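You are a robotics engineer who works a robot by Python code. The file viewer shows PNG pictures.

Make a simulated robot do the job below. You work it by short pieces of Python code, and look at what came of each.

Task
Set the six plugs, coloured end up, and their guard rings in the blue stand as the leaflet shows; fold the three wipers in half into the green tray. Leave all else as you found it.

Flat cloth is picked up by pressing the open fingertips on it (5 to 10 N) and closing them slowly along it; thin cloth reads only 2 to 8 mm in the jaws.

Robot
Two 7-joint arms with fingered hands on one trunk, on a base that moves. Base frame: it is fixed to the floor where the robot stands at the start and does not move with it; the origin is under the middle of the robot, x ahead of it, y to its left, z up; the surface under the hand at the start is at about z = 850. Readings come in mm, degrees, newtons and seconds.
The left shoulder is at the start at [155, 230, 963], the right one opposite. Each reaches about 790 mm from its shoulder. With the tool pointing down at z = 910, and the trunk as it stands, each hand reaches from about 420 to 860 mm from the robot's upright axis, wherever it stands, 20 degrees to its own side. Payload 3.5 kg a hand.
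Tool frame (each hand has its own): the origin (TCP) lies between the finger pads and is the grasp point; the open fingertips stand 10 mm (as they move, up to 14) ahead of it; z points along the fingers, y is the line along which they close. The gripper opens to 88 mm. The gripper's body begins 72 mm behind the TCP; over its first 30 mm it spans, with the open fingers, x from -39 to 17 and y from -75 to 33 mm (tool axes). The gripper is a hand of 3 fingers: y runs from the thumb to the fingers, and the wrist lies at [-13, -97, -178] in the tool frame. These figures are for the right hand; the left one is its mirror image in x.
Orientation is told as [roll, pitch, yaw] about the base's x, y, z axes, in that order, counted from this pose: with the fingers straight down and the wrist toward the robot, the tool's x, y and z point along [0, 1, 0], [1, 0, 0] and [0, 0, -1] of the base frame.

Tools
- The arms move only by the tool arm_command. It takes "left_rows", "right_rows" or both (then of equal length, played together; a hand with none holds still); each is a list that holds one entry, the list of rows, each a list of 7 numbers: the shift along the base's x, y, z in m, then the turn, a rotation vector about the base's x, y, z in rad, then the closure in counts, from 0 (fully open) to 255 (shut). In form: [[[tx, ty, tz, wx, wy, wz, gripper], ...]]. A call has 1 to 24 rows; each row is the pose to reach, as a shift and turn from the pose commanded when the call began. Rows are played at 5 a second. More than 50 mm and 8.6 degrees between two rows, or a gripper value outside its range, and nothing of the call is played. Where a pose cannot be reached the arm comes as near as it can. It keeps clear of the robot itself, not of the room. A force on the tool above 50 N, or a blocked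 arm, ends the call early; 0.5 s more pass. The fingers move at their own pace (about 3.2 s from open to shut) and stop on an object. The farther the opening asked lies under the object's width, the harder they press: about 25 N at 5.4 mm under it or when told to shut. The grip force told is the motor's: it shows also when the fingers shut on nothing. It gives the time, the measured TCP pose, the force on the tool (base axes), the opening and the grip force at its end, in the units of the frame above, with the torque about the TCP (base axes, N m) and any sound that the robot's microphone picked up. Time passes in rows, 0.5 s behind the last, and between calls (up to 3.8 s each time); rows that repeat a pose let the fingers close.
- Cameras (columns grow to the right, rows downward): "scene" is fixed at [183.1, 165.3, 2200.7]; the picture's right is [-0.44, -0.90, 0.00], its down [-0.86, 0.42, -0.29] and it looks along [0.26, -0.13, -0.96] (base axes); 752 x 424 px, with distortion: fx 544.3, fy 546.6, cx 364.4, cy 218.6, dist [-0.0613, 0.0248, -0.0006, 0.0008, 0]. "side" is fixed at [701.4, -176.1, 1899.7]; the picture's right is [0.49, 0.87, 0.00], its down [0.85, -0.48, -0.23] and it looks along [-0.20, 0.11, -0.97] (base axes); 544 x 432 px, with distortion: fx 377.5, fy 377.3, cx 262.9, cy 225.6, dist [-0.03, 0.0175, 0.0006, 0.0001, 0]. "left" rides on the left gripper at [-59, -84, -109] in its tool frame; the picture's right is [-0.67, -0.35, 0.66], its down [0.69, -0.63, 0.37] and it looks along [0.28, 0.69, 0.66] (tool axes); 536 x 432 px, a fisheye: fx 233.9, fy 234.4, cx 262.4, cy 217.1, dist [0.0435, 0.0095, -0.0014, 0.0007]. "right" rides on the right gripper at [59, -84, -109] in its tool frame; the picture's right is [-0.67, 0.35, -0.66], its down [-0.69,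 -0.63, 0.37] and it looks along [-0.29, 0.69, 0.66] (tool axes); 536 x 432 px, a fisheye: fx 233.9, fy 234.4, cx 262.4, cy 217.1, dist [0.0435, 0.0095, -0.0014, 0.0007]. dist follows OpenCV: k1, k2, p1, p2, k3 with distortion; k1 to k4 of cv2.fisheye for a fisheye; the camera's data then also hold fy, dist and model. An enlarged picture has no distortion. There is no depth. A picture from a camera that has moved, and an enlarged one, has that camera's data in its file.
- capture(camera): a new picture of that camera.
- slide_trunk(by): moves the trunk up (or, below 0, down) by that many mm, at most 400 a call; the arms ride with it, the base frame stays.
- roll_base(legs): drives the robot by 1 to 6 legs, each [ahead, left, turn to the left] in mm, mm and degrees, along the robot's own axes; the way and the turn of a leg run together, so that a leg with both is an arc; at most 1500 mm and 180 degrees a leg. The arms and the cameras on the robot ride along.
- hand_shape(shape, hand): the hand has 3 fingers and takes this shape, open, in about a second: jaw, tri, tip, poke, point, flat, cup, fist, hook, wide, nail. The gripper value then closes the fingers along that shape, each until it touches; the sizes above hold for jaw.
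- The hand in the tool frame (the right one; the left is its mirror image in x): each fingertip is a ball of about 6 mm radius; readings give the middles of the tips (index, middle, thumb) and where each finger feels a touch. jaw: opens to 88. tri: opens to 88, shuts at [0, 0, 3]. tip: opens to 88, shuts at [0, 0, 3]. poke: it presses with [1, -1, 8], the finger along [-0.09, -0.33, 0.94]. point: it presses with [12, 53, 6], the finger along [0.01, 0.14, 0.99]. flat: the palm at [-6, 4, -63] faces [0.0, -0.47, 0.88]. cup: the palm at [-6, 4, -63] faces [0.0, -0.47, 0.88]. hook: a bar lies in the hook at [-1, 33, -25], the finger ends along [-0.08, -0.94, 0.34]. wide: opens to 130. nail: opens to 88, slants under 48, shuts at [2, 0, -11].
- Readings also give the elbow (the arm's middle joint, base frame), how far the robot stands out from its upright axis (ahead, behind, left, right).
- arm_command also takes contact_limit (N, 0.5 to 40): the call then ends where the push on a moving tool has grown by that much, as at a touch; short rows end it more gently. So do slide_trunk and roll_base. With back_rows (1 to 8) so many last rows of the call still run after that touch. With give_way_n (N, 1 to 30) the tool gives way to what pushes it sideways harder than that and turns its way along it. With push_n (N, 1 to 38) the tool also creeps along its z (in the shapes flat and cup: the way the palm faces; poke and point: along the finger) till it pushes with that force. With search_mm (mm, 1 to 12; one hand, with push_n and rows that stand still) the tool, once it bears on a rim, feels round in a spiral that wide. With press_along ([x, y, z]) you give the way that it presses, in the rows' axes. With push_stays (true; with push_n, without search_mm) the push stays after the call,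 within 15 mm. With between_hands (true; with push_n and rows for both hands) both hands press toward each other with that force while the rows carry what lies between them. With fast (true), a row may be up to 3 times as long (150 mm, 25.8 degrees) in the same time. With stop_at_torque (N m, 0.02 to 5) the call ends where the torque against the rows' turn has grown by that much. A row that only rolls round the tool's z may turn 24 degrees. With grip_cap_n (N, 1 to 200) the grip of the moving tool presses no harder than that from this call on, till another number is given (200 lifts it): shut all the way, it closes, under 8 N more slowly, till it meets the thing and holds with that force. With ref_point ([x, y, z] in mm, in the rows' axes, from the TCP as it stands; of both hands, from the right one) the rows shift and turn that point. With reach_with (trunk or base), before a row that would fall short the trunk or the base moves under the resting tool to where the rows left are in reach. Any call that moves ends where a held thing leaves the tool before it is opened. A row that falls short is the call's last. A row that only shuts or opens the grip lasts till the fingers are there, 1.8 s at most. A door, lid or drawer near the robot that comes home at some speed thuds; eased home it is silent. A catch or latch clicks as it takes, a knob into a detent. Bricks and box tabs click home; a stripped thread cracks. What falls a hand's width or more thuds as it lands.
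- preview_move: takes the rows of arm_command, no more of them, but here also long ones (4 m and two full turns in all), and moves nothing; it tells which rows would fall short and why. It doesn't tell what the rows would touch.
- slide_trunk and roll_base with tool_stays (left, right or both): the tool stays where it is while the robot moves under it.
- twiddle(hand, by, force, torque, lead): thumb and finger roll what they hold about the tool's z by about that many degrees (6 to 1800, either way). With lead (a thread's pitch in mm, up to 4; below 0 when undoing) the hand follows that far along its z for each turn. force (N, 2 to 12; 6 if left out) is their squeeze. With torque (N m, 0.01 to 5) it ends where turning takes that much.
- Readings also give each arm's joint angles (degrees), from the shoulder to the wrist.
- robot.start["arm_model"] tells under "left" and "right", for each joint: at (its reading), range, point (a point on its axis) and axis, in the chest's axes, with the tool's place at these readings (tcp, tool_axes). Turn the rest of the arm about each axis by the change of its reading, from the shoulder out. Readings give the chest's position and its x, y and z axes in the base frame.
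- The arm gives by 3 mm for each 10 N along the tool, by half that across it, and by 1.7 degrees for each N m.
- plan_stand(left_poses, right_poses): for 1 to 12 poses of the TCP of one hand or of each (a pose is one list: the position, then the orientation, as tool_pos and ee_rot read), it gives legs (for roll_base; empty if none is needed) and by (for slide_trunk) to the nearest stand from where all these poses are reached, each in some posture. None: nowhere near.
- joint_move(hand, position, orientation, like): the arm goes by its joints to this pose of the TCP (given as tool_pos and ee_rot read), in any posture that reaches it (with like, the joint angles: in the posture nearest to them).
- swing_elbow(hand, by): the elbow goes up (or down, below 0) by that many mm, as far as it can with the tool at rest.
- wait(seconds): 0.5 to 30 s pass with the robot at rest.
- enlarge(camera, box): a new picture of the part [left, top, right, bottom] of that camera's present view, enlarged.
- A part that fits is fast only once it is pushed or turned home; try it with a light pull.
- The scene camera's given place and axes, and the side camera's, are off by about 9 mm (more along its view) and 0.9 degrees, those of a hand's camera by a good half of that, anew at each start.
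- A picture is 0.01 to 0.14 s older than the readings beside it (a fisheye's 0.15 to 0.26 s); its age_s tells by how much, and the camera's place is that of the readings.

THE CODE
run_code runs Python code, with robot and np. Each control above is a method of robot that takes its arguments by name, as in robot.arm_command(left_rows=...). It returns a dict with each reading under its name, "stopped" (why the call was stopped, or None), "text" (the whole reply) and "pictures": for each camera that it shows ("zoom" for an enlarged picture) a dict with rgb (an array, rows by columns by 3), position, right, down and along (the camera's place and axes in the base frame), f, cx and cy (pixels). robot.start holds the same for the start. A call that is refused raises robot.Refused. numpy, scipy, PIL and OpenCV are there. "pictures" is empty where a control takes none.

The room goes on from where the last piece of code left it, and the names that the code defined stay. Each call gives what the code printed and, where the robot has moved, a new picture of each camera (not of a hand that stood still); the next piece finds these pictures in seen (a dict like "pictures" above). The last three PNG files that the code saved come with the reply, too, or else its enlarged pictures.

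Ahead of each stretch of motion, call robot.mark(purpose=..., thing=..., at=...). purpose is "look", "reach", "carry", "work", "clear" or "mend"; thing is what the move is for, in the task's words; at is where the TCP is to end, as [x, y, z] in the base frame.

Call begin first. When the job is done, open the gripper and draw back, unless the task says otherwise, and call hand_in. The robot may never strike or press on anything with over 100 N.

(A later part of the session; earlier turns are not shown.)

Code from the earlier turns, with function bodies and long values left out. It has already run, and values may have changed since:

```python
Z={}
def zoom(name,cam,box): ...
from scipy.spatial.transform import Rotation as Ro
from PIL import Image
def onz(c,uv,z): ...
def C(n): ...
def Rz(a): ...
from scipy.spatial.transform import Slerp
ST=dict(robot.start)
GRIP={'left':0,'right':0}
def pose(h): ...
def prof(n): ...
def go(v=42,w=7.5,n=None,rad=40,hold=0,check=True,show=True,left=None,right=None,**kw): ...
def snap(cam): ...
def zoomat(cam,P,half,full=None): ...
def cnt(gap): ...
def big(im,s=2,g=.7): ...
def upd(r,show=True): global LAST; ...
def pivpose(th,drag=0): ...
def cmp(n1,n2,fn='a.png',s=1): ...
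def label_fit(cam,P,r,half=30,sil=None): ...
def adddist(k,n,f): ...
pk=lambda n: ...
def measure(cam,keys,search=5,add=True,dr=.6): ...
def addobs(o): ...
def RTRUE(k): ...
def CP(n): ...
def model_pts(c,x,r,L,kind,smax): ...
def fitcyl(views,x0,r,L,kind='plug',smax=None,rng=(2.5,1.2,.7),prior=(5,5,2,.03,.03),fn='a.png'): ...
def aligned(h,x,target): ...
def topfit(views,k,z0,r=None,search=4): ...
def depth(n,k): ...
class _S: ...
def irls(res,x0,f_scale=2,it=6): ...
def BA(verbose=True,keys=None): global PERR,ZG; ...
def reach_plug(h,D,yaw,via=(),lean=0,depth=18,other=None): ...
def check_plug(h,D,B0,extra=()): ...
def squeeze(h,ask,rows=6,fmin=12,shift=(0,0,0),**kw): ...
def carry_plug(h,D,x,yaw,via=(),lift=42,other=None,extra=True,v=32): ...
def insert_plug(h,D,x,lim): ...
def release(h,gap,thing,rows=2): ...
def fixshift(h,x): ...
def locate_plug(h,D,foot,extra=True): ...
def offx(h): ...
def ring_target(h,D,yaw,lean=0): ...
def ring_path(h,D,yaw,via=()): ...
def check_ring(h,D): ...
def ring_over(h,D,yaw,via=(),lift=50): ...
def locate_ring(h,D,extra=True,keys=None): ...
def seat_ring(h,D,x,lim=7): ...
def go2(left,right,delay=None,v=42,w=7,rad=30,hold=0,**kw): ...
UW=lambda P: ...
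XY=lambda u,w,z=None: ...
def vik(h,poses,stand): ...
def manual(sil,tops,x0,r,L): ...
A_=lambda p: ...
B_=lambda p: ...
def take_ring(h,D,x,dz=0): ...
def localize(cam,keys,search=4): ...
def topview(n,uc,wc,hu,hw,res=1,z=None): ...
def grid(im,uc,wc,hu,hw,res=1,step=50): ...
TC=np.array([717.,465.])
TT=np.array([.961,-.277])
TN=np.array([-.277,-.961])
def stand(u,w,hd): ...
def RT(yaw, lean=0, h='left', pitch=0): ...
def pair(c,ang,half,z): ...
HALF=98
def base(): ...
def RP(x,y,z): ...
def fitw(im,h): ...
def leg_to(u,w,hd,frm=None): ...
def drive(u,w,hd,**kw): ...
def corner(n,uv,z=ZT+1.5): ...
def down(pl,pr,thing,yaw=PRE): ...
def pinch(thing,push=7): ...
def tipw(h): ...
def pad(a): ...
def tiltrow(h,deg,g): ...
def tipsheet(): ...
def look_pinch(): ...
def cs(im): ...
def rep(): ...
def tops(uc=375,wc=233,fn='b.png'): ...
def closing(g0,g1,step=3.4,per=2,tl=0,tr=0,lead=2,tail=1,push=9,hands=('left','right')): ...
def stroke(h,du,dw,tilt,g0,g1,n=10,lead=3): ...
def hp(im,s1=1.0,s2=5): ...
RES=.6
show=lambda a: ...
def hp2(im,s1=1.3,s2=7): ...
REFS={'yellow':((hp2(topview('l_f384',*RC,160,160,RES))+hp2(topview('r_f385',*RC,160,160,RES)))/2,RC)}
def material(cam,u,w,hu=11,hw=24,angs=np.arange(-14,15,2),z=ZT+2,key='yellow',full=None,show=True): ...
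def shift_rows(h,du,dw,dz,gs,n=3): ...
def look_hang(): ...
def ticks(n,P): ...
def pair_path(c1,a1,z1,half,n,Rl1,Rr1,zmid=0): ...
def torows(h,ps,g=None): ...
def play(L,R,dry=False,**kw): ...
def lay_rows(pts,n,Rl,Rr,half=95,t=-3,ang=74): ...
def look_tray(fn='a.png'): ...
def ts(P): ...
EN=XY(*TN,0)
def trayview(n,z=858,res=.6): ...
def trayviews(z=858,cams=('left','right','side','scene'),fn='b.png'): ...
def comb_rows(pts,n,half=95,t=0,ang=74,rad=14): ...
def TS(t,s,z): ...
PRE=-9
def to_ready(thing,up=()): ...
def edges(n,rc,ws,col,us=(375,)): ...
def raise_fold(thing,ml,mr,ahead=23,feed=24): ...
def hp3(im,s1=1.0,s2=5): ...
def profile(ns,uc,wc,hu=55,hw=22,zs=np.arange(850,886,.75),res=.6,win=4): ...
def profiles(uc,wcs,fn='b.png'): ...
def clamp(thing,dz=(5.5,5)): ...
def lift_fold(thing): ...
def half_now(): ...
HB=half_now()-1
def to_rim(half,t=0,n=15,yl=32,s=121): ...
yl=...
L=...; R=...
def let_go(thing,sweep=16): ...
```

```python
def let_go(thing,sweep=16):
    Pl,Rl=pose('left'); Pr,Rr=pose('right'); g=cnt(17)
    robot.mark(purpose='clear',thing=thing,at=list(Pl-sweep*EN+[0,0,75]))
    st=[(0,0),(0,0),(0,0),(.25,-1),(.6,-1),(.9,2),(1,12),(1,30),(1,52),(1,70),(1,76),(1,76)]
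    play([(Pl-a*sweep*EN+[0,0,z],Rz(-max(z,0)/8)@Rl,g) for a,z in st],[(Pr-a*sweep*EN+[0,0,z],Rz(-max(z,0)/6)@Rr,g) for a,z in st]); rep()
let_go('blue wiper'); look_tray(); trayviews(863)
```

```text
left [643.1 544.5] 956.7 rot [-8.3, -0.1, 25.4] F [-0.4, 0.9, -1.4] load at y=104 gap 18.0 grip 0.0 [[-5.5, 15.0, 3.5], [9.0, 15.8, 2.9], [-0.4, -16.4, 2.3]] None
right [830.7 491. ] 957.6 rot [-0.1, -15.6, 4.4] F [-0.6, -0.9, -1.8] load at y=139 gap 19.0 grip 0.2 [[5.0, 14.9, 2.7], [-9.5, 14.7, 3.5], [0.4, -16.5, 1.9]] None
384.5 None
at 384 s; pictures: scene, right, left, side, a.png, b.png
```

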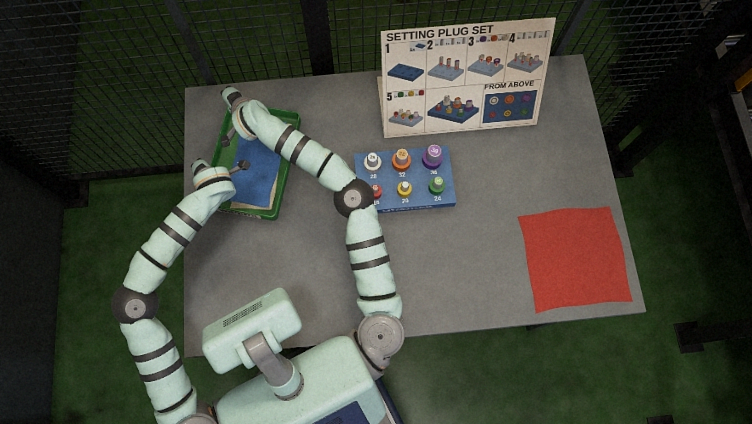

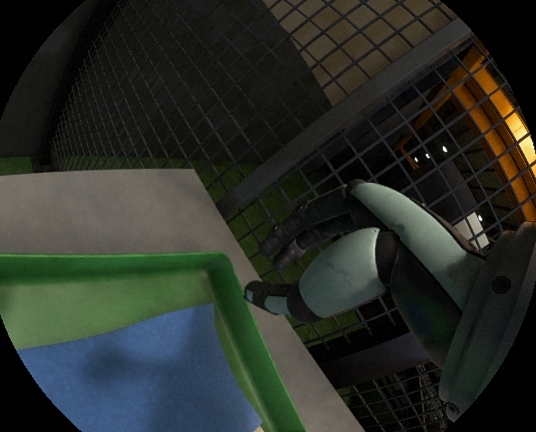

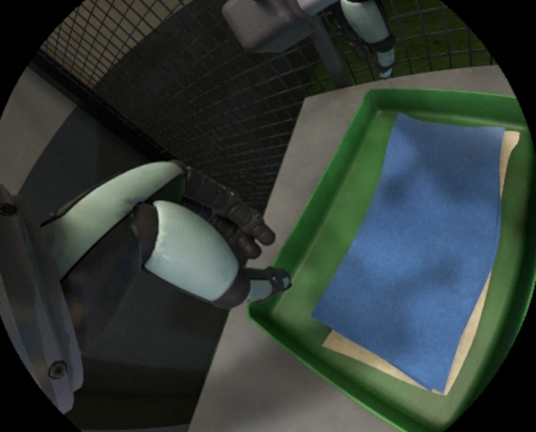

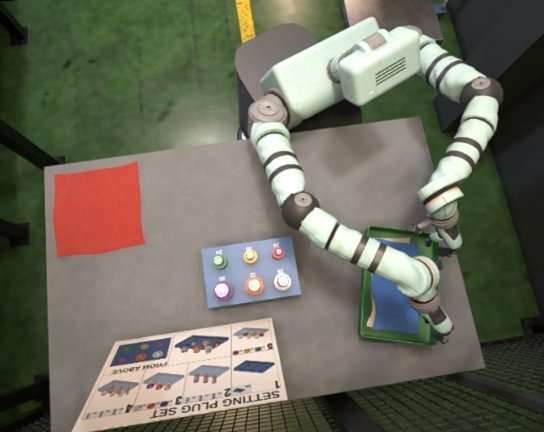

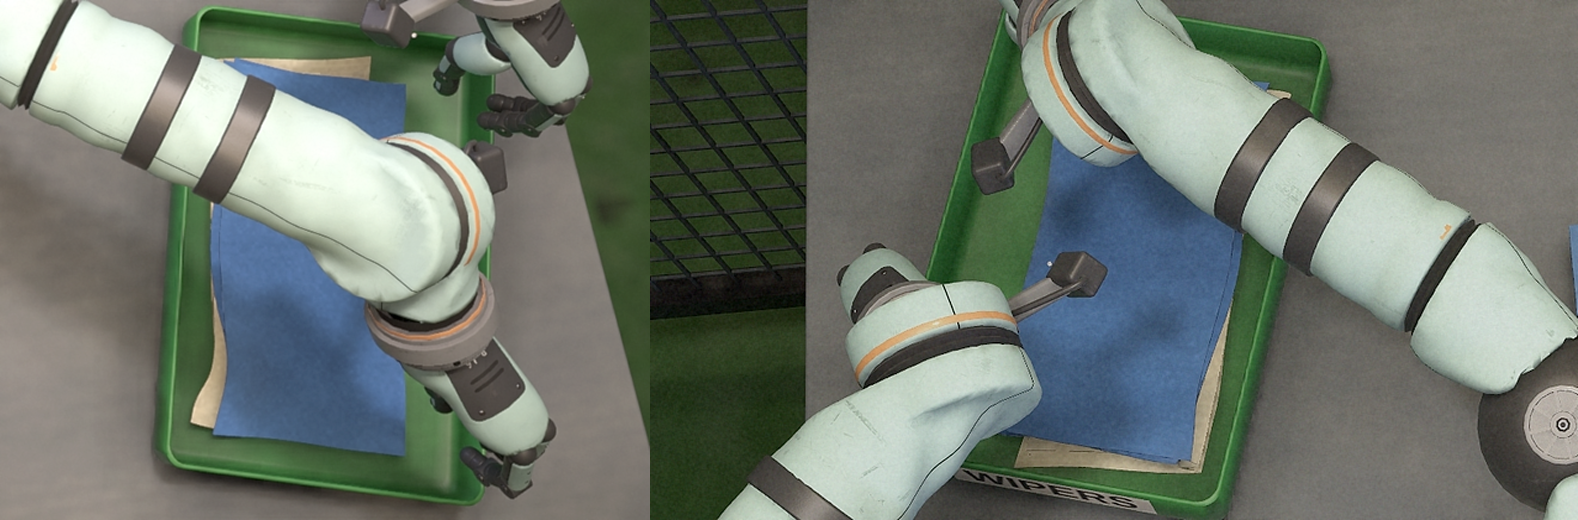

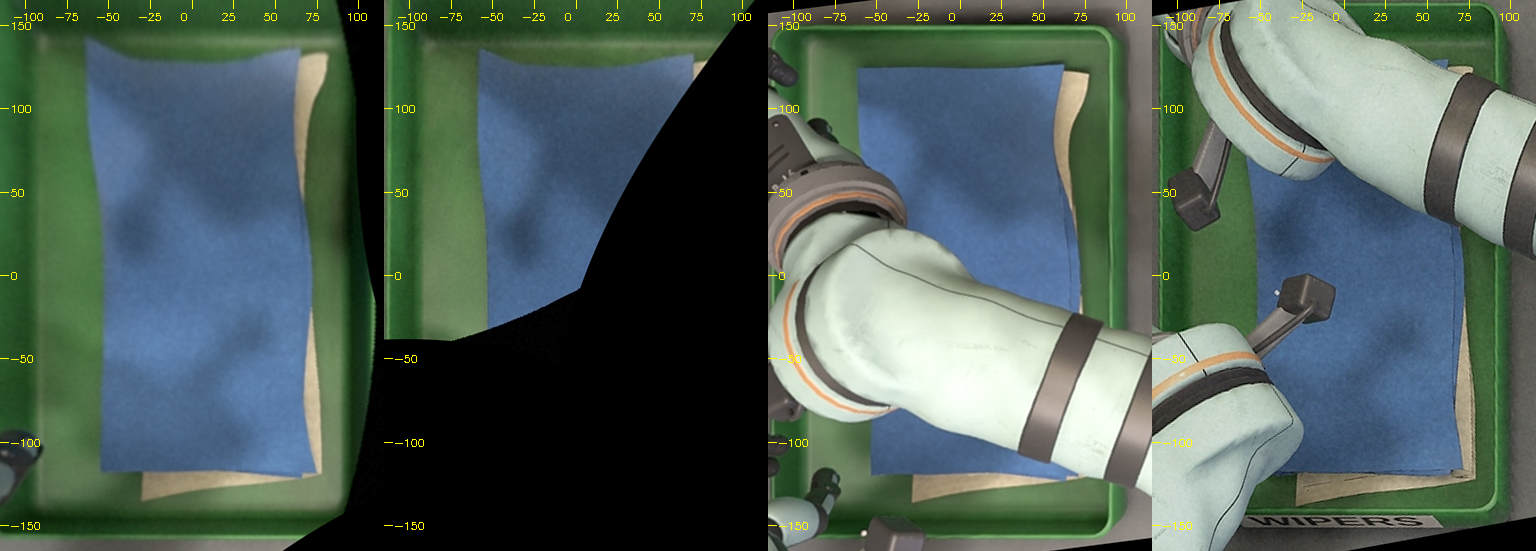

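```python
c=snap('scene'); s=snap('side')
for uv in [(680,325),(683,352),(700,335),(752,330),(620,175),(632,182)]: print('scene',uv,[UW(onz(C(c),uv,z)).round() for z in (0,600,1100)])
for uv in [(60,163),(30,165),(0,125),(28,225),(0,230)]: print('side',uv,[UW(onz(C(s),uv,z)).round() for z in (0,600,1100)])
zoom('sc_r','scene',[560,0,752,424]); zoom('sd_r','side',[0,0,140,432])
Image.fromarray(np.hstack([fitw(big(Z[n]['rgb'],1,.45),800) for n in ('sc_r','sd_r')])).save('a.png')
Image.fromarray(big(C(c)['rgb'],1.6,.5)).save('b.png')
```

```text
scene (680, 325) [array([  218., -1065.]), array([ 189., -714.]), array([ 166., -422.])]
scene (683, 352) [array([  112., -1049.]), array([ 113., -703.]), array([ 113., -414.])]
scene (700, 335) [array([  169., -1137.]), array([ 154., -766.]), array([ 142., -458.])]
scene (752, 330) [array([  165., -1358.]), array([ 151., -927.]), array([ 140., -568.])]
scene (620, 175) [array([ 880., -972.]), array([ 671., -647.]), array([ 497., -375.])]
scene (632, 182) [array([  842., -1017.]), array([ 644., -680.]), array([ 479., -398.])]
side (60, 163) [array([-198., -865.]), array([  93., -567.]), array([ 335., -319.])]
side (30, 165) [array([ -211., -1026.]), array([  84., -677.]), array([ 329., -387.])]
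side (0, 125) [array([ -474., -1187.]), array([ -97., -787.]), array([ 218., -454.])]
side (28, 225) [array([  121., -1042.]), array([ 311., -688.]), array([ 470., -393.])]
side (0, 230) [array([  126., -1187.]), array([ 314., -788.]), array([ 472., -455.])]
at 384 s; pictures: b.png
```

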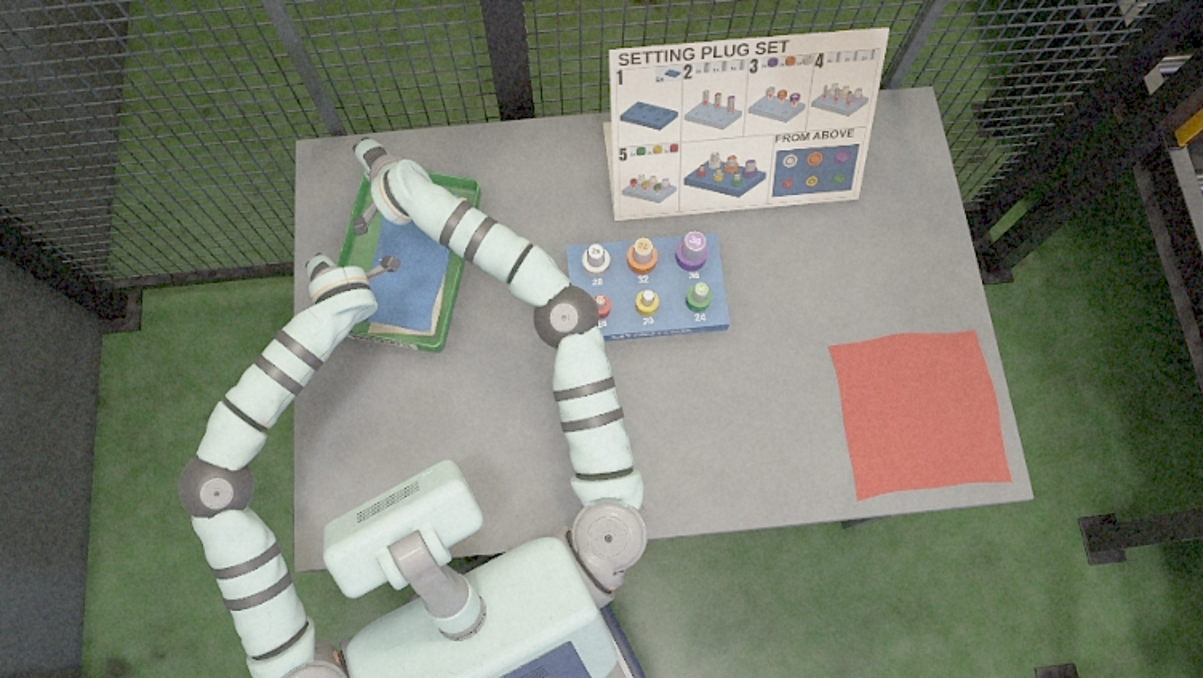

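```python
GAP=38; g=int(cnt(GAP)); PIT=1.3
to_ready('blue wiper')
robot.mark(purpose='reach',thing='red wiper',at=list(XY(373,-336+HALF,861)))
drive(-97,-338,0)
l=snap('left'); r=snap('right'); s=snap('side'); RCr=(373,-336); c=zoomat('scene',XY(*RCr,855),170)
Image.fromarray(np.hstack([grid(topview(n,*RCr,160,160,.7),*RCr,160,160,.7) for n in (l,r,s)])).save('a.png')
REFS['red']=((hp2(topview(l,*RCr,160,160,RES))+hp2(topview(r,*RCr,160,160,RES)))/2,RCr)
for n in (l,r,s,c): print(n,edges(n,RCr,[-240,-336,-436],'red'))
trayviews(863,cams=('side','scene'))
```

```text
leg [-219.7 -644.5  -21.3] -> stand [ -97.31 -327.75] -0.1 stopped None t 391.4
left [ 375.13 -238.3 ] 965.7 gap 37.7 F [-0.2, 1.6, 0.4]
right [ 373.44 -433.69] 965.5 gap 38.2 F [-1.0, -1.3, -1.2]
l_f849 [(-240.0, 496.5, 248.5), (-336.0, 504.5, 240.5), (-436.0, 498.0, 292.5), ('sides', -217.5, -470.5)]
r_f850 [(-240.0, 494.5, 346.0), (-336.0, 503.0, 229.0), (-436.0, 496.0, 248.5), ('sides', -220.5, -472.5)]
sd_f851 [(-240.0, 496.5, 250.0), (-336.0, 504.5, 252.0), (-436.0, 497.5, 250.5), ('sides', -215.0, -467.0)]
sc_z853 [(-240.0, 515.0, 228.5), (-336.0, 515.0, 228.5), (-436.0, 515.0, 237.0), ('sides', -196.5, -475.5)]
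at 391 s; pictures: scene, right, left, side, a.png, b.png
```

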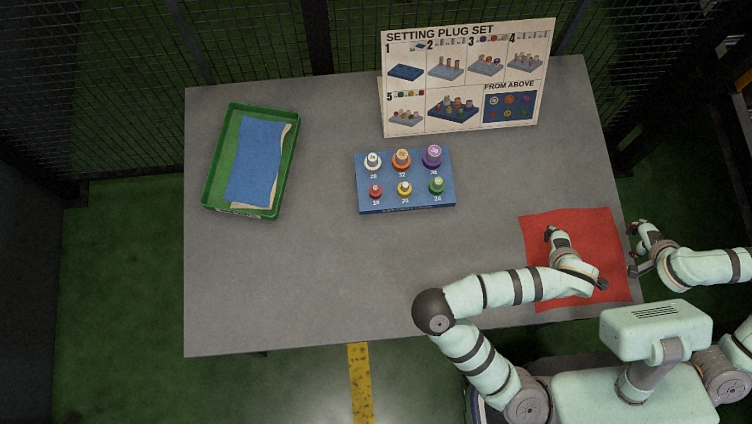

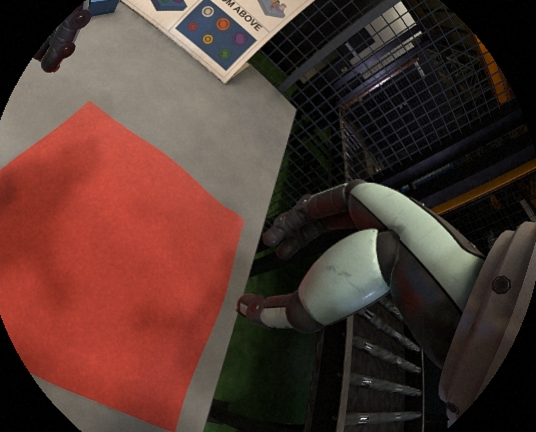

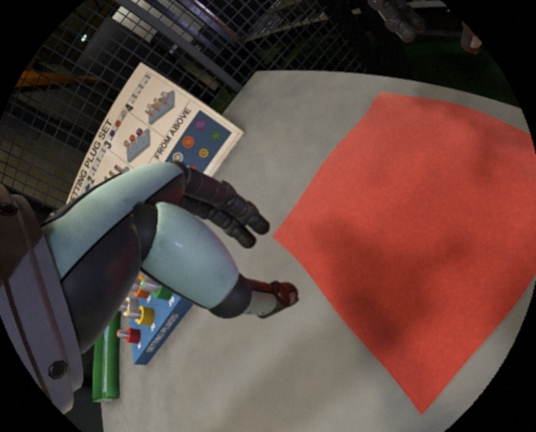

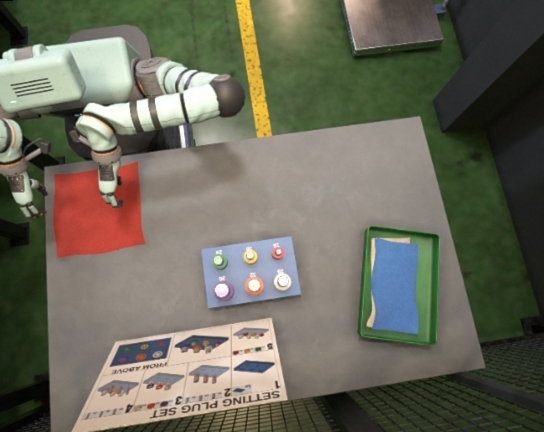

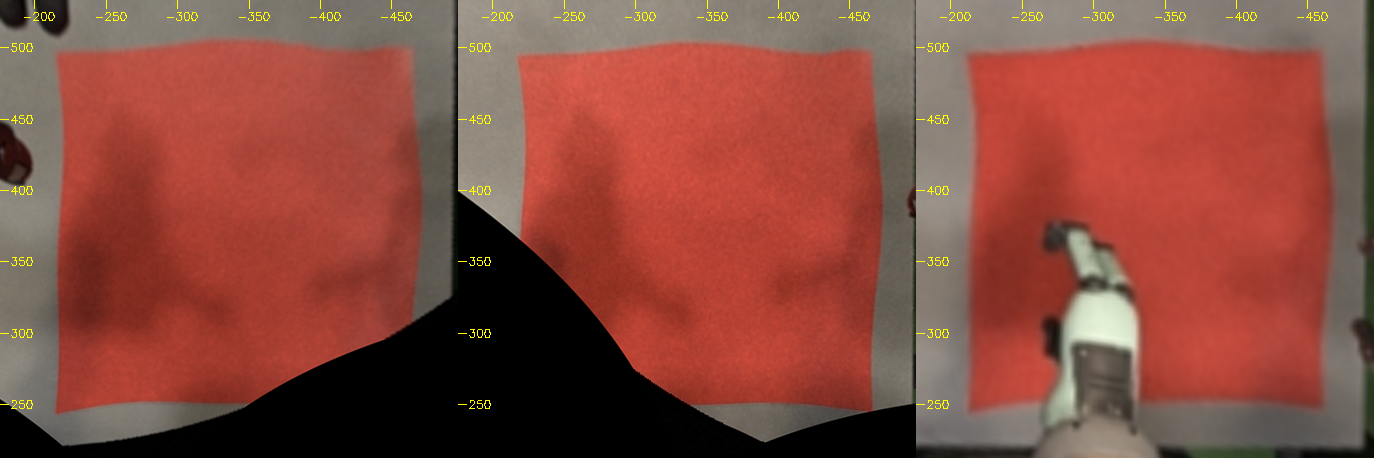

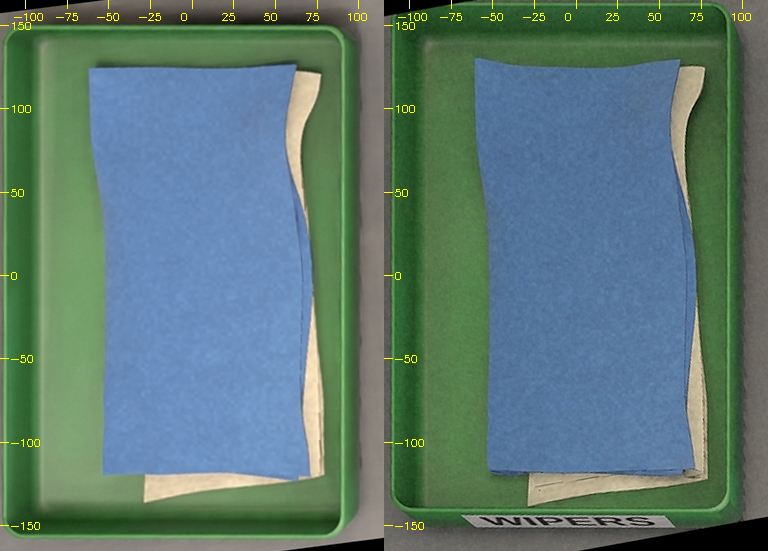

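```python
pl,pr=(372.5,-247),(373,-443); Rl,Rr=RT(PRE,0,'left',1.1),RT(PRE,0,'right',1.1)
robot.mark(purpose='reach',thing='red wiper',at=list(XY(*pl,861)))
go(left=[(XY(*pl,895),Rl),(XY(*pl,864.5),Rl)],right=[(XY(*pr,895),Rr),(XY(*pr,864.5),Rr)],v=26,w=6,rad=15); rep()
robot.mark(purpose='work',thing='red wiper (raise the fold)',at=list(XY(*pl,860)))
gs=[g]*7+[int(cnt(x)) for x in (34.5,31,27.5,24,20.5,17)]
rows=[[0,0,0,0,0,0,x] for x in gs]
upd(robot.arm_command(left_rows=[rows],right_rows=[rows],push_n=8,grip_cap_n=8)); GRIP['left']=GRIP['right']=gs[-1]; rep()
look_pinch(); profiles(373,(-285,-345,-405)); tops(*RCr,fn='c.png')
print(edges(snap('side'),RCr,[-230,-336,-420,-450],'red'))
```

```text
left [ 372.8 -245.3] 863.8 rot [0.1, -1.2, -29.8] F [0.7, 0.1, 0.2] load at y=-80 gap 37.7 grip 0.0 [[-5.1, 25.3, 3.5], [9.0, 24.8, 3.3], [0.9, -25.9, 2.7]] None
right [ 374.6 -443.4] 864.6 rot [-0.1, -1.2, -30.0] F [1.3, 0.8, 1.1] load at y=-204 gap 38.2 grip 0.0 [[4.6, 25.3, 2.9], [-9.9, 25.1, 3.1], [-0.5, -26.3, 1.2]] None
393.6 None
left [ 372.3 -245.7] 860.4 rot [0.1, -0.7, -29.9] F [-1.1, 1.9, 1.2] load at y=-19 gap 25.7 grip 7.6 [[-5.0, 12.6, 2.1], [8.8, 18.6, 2.3], [0.3, -16.4, 2.1]] None
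right [ 373.4 -442.5] 860.4 rot [-0.1, -0.9, -30.0] F [-0.8, -0.3, 3.3] load at y=-64 gap 25.5 grip 7.7 [[5.3, 15.3, 2.0], [-9.2, 18.5, 3.8], [1.0, -16.0, 1.9]] None
396.3 stopped in row 10 (right hand): the held thing left the tool; the commanded pose is now the measured one
[(-230.0, 496.0, 252.0), (-336.0, 504.5, 258.0), (-420.0, 497.0, 262.5), (-450.0, 497.5, 260.5), ('sides', -215.0, -464.5)]
at 396 s; pictures: scene, right, left, side, a.png, b.png, c.png
```

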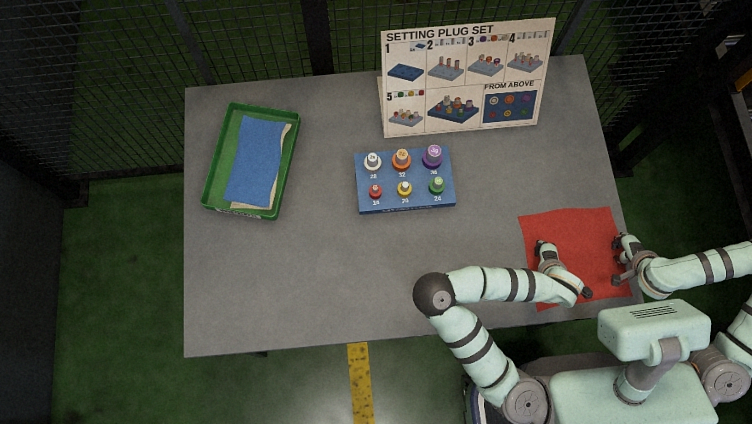

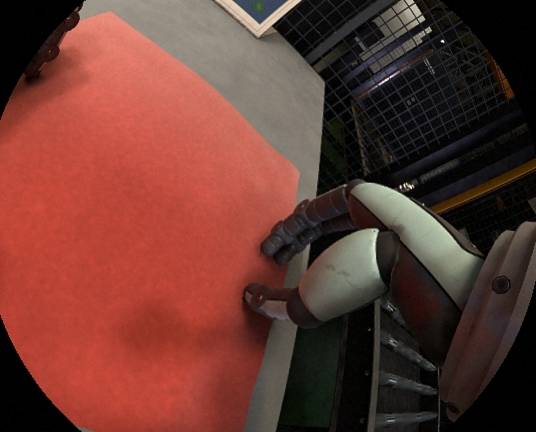

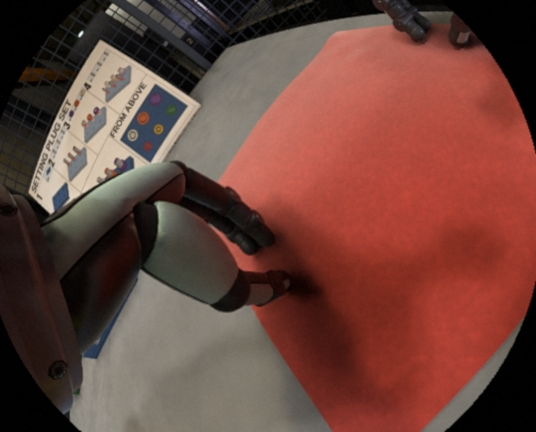

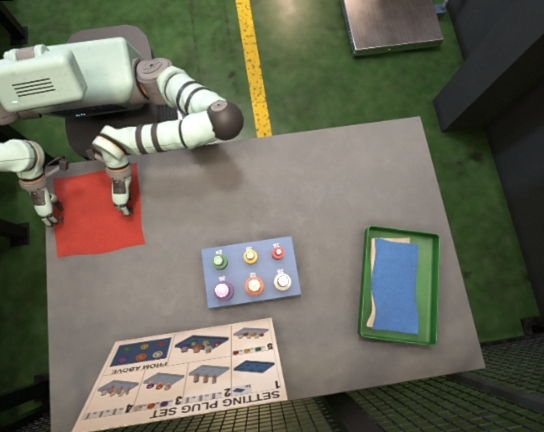

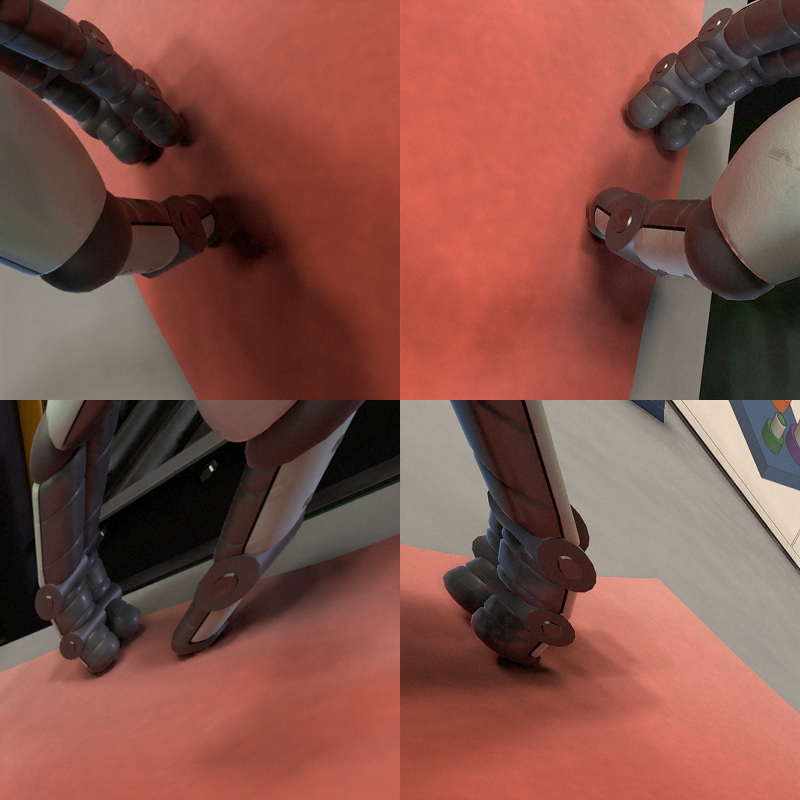

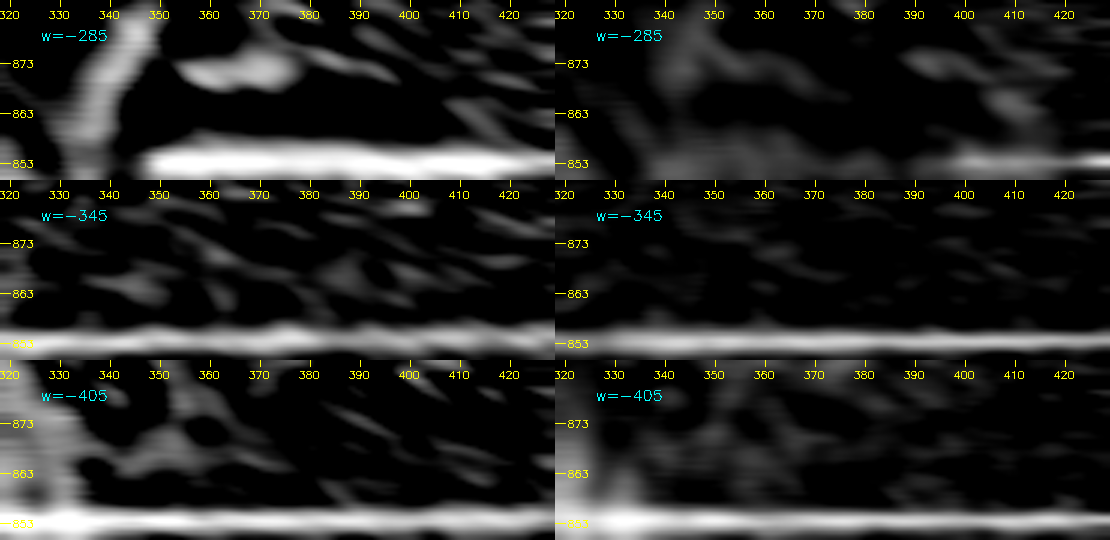

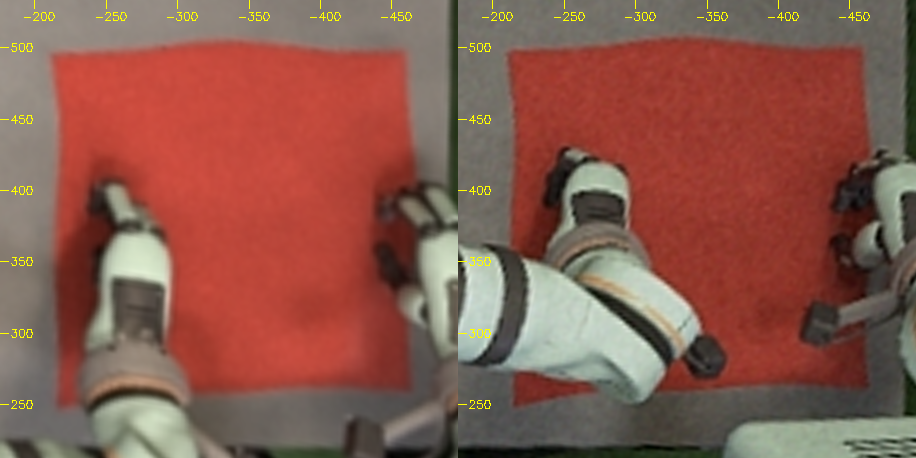

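```python
profiles(310,(-300,-345,-385,-410))
ns=[zoomat('side',XY(350,-345,856),140),zoomat('left',XY(320,-400,856),90),zoomat('right',XY(330,-400,856),75)]
def csr(im):
    g=im[...,0].astype(float); m=(im[...,0].astype(int)-im[...,1])>40; lo,hi=np.percentile(g[m],1),np.percentile(g[m],99.5); return np.repeat((np.clip((g-lo)/(hi-lo),0,1)*255).astype(np.uint8)[...,None],3,2)
Image.fromarray(np.hstack([fitw(csr(Z[n]['rgb']),450) for n in ns])).save('a.png')
for u,w in [(400,-400),(375,-400),(350,-395),(400,-345),(350,-345),(310,-345),(400,-290),(372,-290)]:
    b=material('right' if w<-330 else 'left',u,w,key='red',hu=9,hw=22,angs=np.arange(-4,5,2),show=False); print((u,w),b[0],'moved',round(u-b[2],1),round(w-b[3],1))
```

```text
(400, -400) 0.67 moved 2.6 4.3
(375, -400) 0.54 moved 5.2 4.3
(350, -395) 0.4 moved 7.8 3.9
(400, -345) 0.67 moved 2.0 4.1
(350, -345) 0.6 moved 6.0 2.9
(310, -345) 0.49 moved 8.6 1.7
(400, -290) 0.73 moved -122.2 -54.3
(372, -290) 0.7 moved -152.0 -51.9
at 396 s; pictures: b.png, a.png
```

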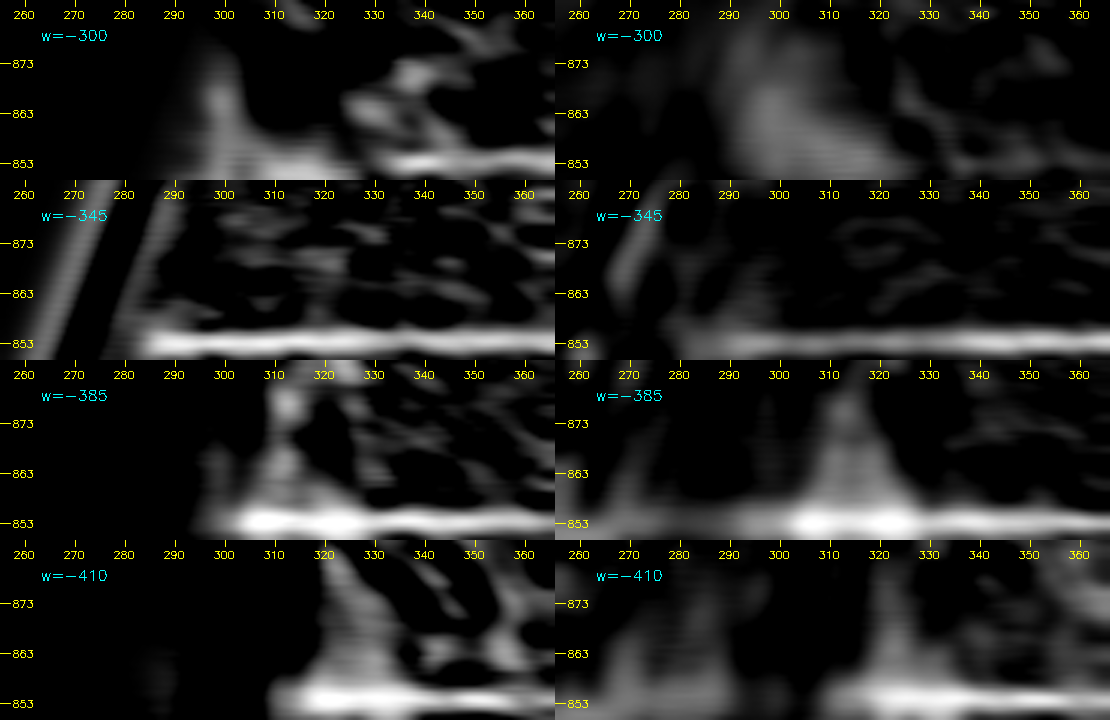

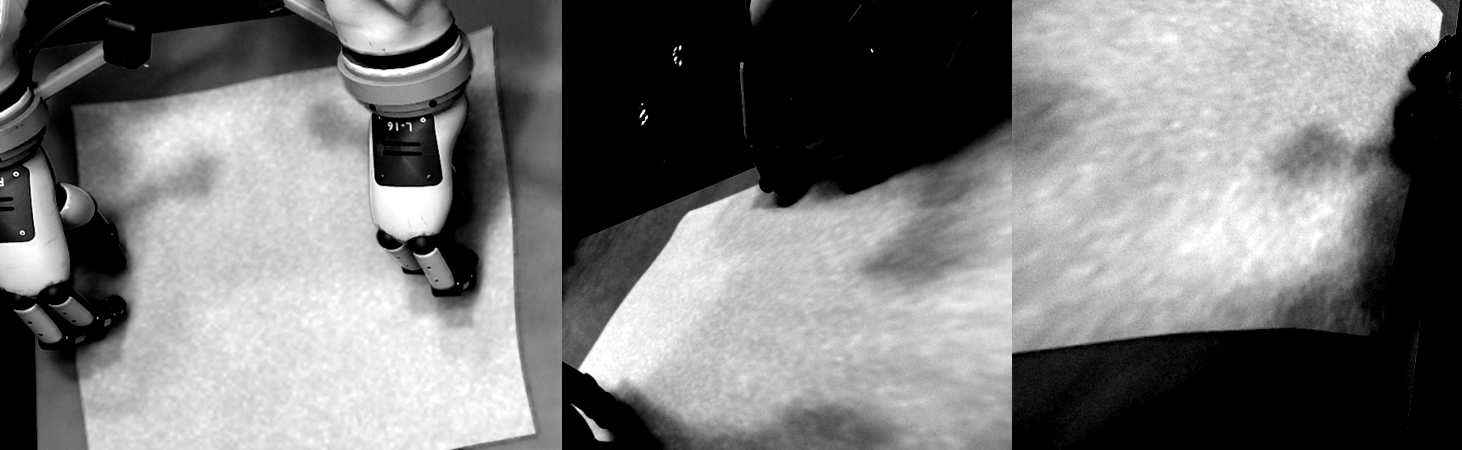

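```python
g25=int(cnt(26)); gs=[g25]*4+[int(cnt(x)) for x in (22.5,22.5,19,19,15.5,15.5)]
def feed_rows(h,du,gs,lead,tilt=0):
    t=tiltrow(h,tilt,0)[3:6]; n=len(gs)-lead
    return [[*map(float,XY(du*max(0,i+1-lead)/n,0,0)/1000),*t,int(x)] for i,x in enumerate(gs)]
upd(robot.arm_command(left_rows=[feed_rows('left',10,gs,4,-1)],right_rows=[feed_rows('right',9,gs,4,-.8)],push_n=8,grip_cap_n=8)); GRIP['left']=GRIP['right']=gs[-1]; rep()
look_pinch(); profiles(378,(-290,-345,-400)); tops(*RCr,fn='c.png')
print(edges(snap('side'),RCr,[-225,-336,-420,-450],'red'))
```

```text
left [ 374.7 -246.2] 860.0 rot [0.1, -1.6, -29.9] F [-0.7, 1.3, 0.8] load at y=-9 gap 21.8 grip 8.0 [[-3.9, 15.1, 3.5], [8.5, 15.8, 2.0], [-0.9, -13.7, 1.5]] None
right [ 377.5 -442.5] 860.1 rot [-0.1, -1.7, -29.9] F [-2.9, 0.1, 1.9] load at y=105 gap 18.5 grip 8.3 [[4.4, 9.4, 2.0], [-10.0, 13.9, 2.2], [0.5, -8.4, 0.1]] None
398.4 stopped in row 8 (left hand): the held thing left the tool; the commanded pose is now the measured one
[(-225.0, 496.0, 250.0), (-336.0, 504.5, 258.0), (-420.0, 497.5, 262.0), (-450.0, 497.5, 260.0), ('sides', -215.0, -466.0)]
at 398 s; pictures: scene, right, side, a.png, b.png, c.png
```

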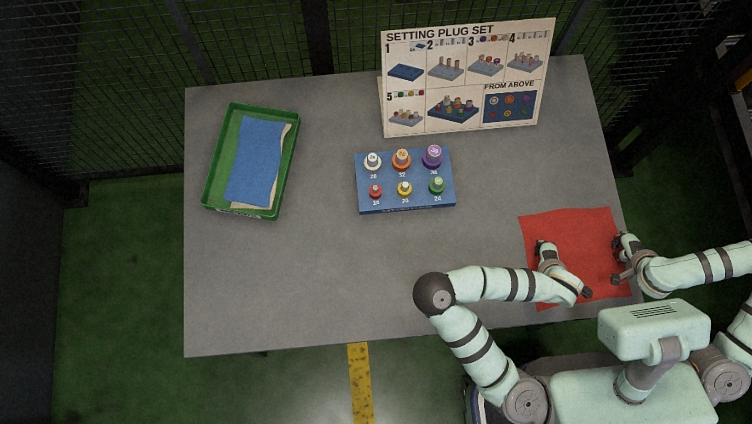

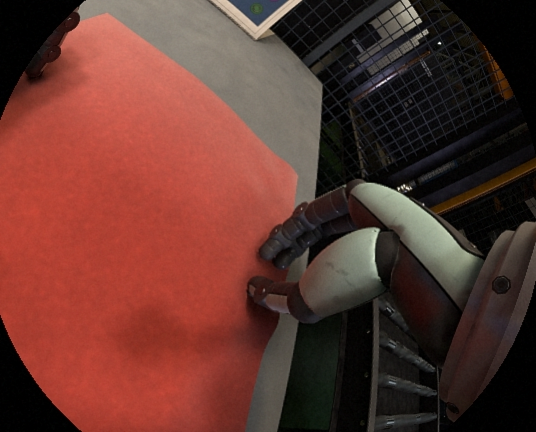

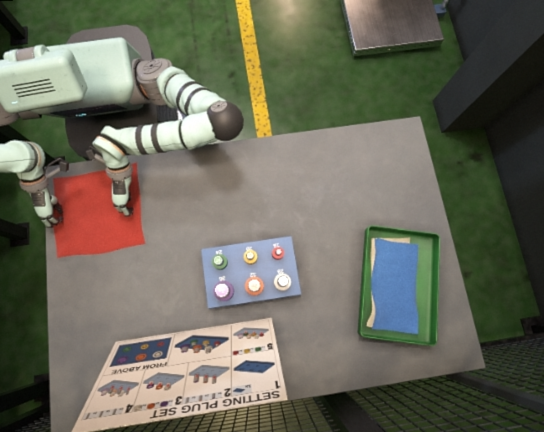

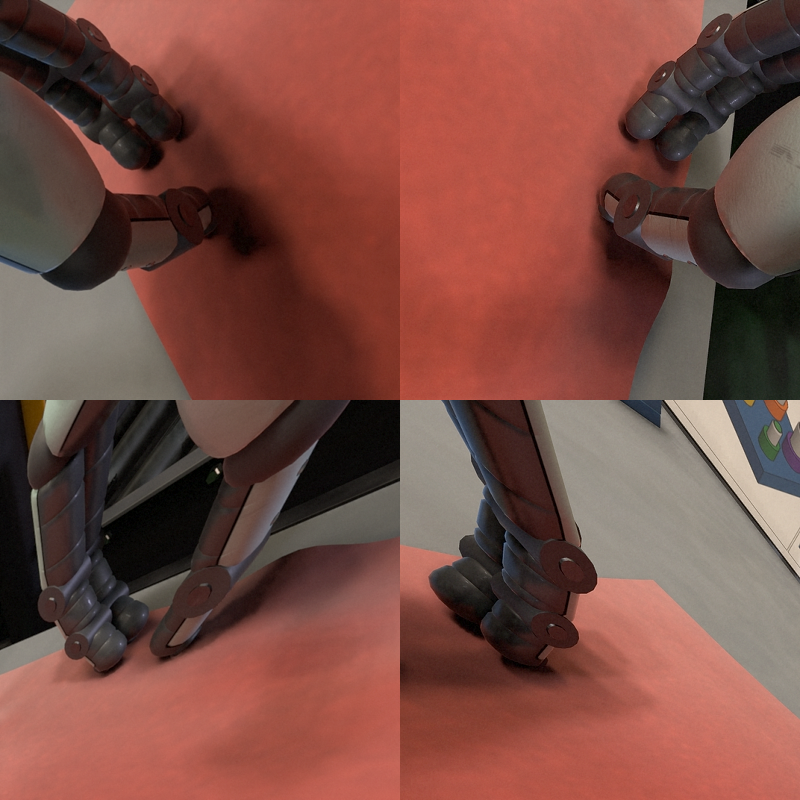

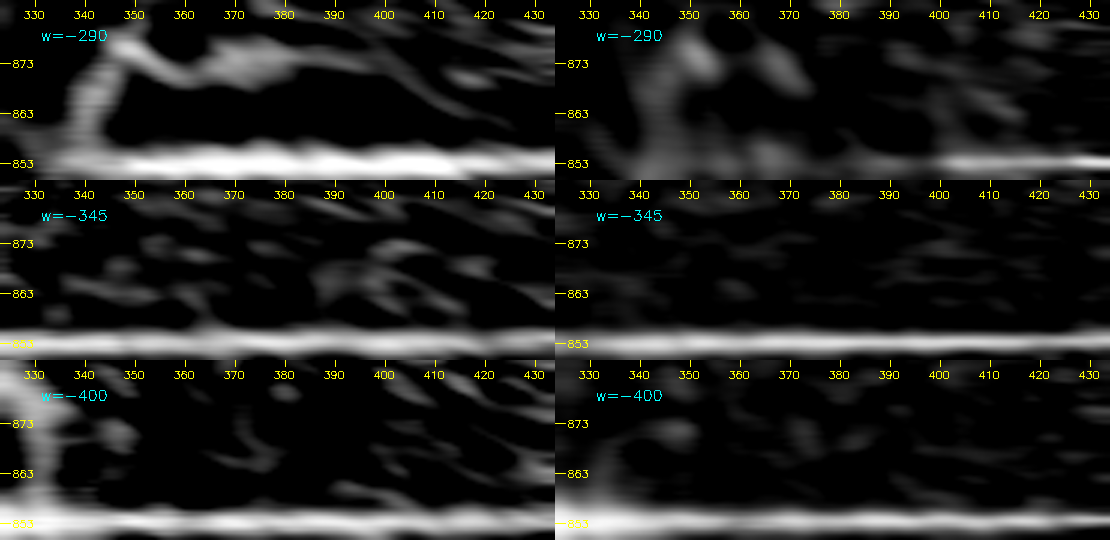

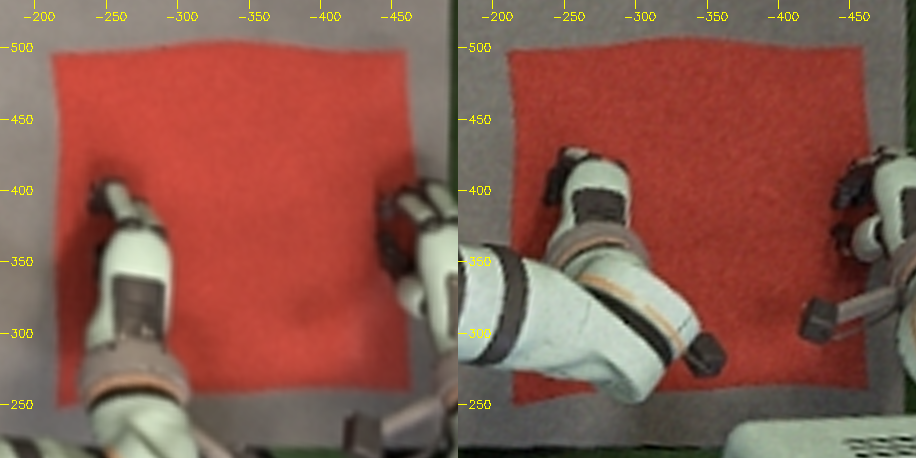

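```python
g=int(cnt(34)); GRIP['left']=int(cnt(22)); GRIP['right']=int(cnt(19)); paths={}
for h,m in (('left',(336.5,-244)),('right',(342,-440))):
    R=RT(PRE,0,h,7); P=XY(*m,861.5)-R@np.array([0,-23.5,2.3]); P0=pose(h)[0]; paths[h]=[(P0+[0,0,12],None,g),(P+[0,0,10],R,g),(P,R,g)]
robot.mark(purpose='mend',thing='red wiper (raise the fold)',at=list(paths['left'][-1][0]))
go(**paths,n=6,rad=4); rep()
robot.mark(purpose='work',thing='red wiper (raise the fold)',at=list(paths['left'][-1][0]+XY(26,0,-4)))
upd(robot.arm_command(left_rows=[stroke('left',26,0,0,g,g,n=6,lead=7)],right_rows=[stroke('right',21,0,0,g,g,n=6,lead=7)],push_n=8)); rep()
look_pinch(); profiles(378,(-285,-345,-400)); tops(*RCr,fn='c.png')
print(edges(snap('side'),RCr,[-225,-336,-420,-450],'red'))
```

```text
NOT MOVED: left hand would fall short: row 6 (row 6: joint 4, 6 at its end (1 is at the shoulder); short by 4.0 mm and 0.0 degrees; another posture of the arm reaches the last pose; with reach_with the robot looks for a place from which the rows are in reach)
left fingertips at the last pose, as now bent (base frame): [[256.0, -370.0, 865.0], [264.0, -358.0, 866.0], [234.0, -353.0, 863.0]]
right fingertips at the last pose, as now bent (base frame): [[192.0, -545.0, 866.0], [189.0, -559.0, 866.0], [175.0, -539.0, 866.0]]
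Traceback (most recent call last):
  File "code172", line 5, in <module>
    go(**paths,n=6,rad=4); rep()
    ~~^^^^^^^^^^^^^^^^^^^
  File "code15", line 56, in go
    if 'every row is in reach' not in t: print('NOT MOVED:',t); raise RuntimeError('preview')
                                                                ^^^^^^^^^^^^^^^^^^^^^^^^^^^^^
RuntimeError: preview
at 398 s; pictures: scene, side
```

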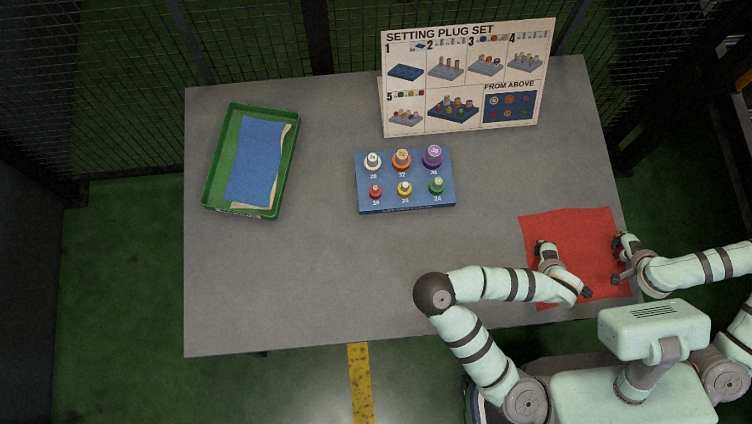

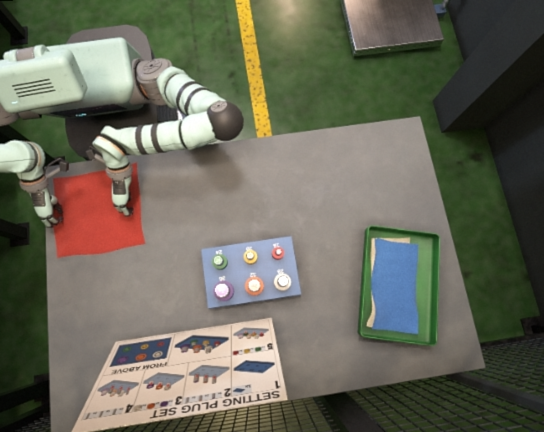

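```python
g=int(cnt(44)); paths={}
for h,m in (('left',(337,-242)),('right',(342,-439))):
    R=RT(PRE,0,h,4.5); P=XY(*m,861.5)-R@np.array([0,-28.5,2.3]); P0=pose(h)[0]; paths[h]=[(P0+[0,0,12],None,g),(P+[0,0,10],R,g),(P,R,g)]
robot.mark(purpose='mend',thing='red wiper (raise the fold)',at=list(paths['left'][-1][0]))
go(**paths,n=6,rad=4); rep()
robot.mark(purpose='work',thing='red wiper (raise the fold)',at=list(paths['left'][-1][0]+XY(26,0,-4)))
upd(robot.arm_command(left_rows=[stroke('left',26,0,0,g,g,n=6,lead=7)],right_rows=[stroke('right',21,0,0,g,g,n=6,lead=7)],push_n=8)); rep()
look_pinch(); profiles(378,(-285,-345,-400)); tops(*RCr,fn='c.png')
print(edges(snap('side'),RCr,[-225,-336,-420,-450],'red'))
```

```text
left [ 364.8 -244.7] 865.0 rot [-0.2, -4.4, -29.8] F [-0.1, 0.3, 0.4] load at y=15 gap 44.2 grip 0.1 [[-4.5, 28.2, 2.9], [8.8, 29.1, 2.9], [-0.3, -28.7, 1.5]] None
right [ 369.2 -441.9] 866.1 rot [0.2, -4.5, -30.0] F [0.2, -2.6, 2.0] load at y=-134 gap 43.5 grip 0.0 [[4.8, 28.3, 2.6], [-9.8, 29.2, 2.9], [0.2, -28.9, 3.4]] None
400.8 None
left [ 388.9 -245.4] 862.5 rot [-0.3, -3.9, -29.8] F [-3.0, 3.9, 7.6] load at y=-41 gap 44.5 grip 5.1 [[-4.5, 28.2, 2.9], [8.8, 29.1, 2.9], [0.2, -29.5, 2.2]] None
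right [ 388.8 -441.8] 862.3 rot [0.2, -4.1, -30.0] F [-3.7, 0.1, 8.3] load at y=-27 gap 36.7 grip 1.9 [[5.7, 21.2, 2.9], [-10.1, 23.4, 2.8], [-1.0, -27.2, 2.1]] None
403.9 None
[(-225.0, 496.0, 270.0), (-336.0, 504.5, 277.0), (-420.0, 497.5, 281.5), (-450.0, 497.5, 280.5), ('sides', -215.0, -466.0)]
at 404 s; pictures: scene, right, left, side, a.png, b.png, c.png
```

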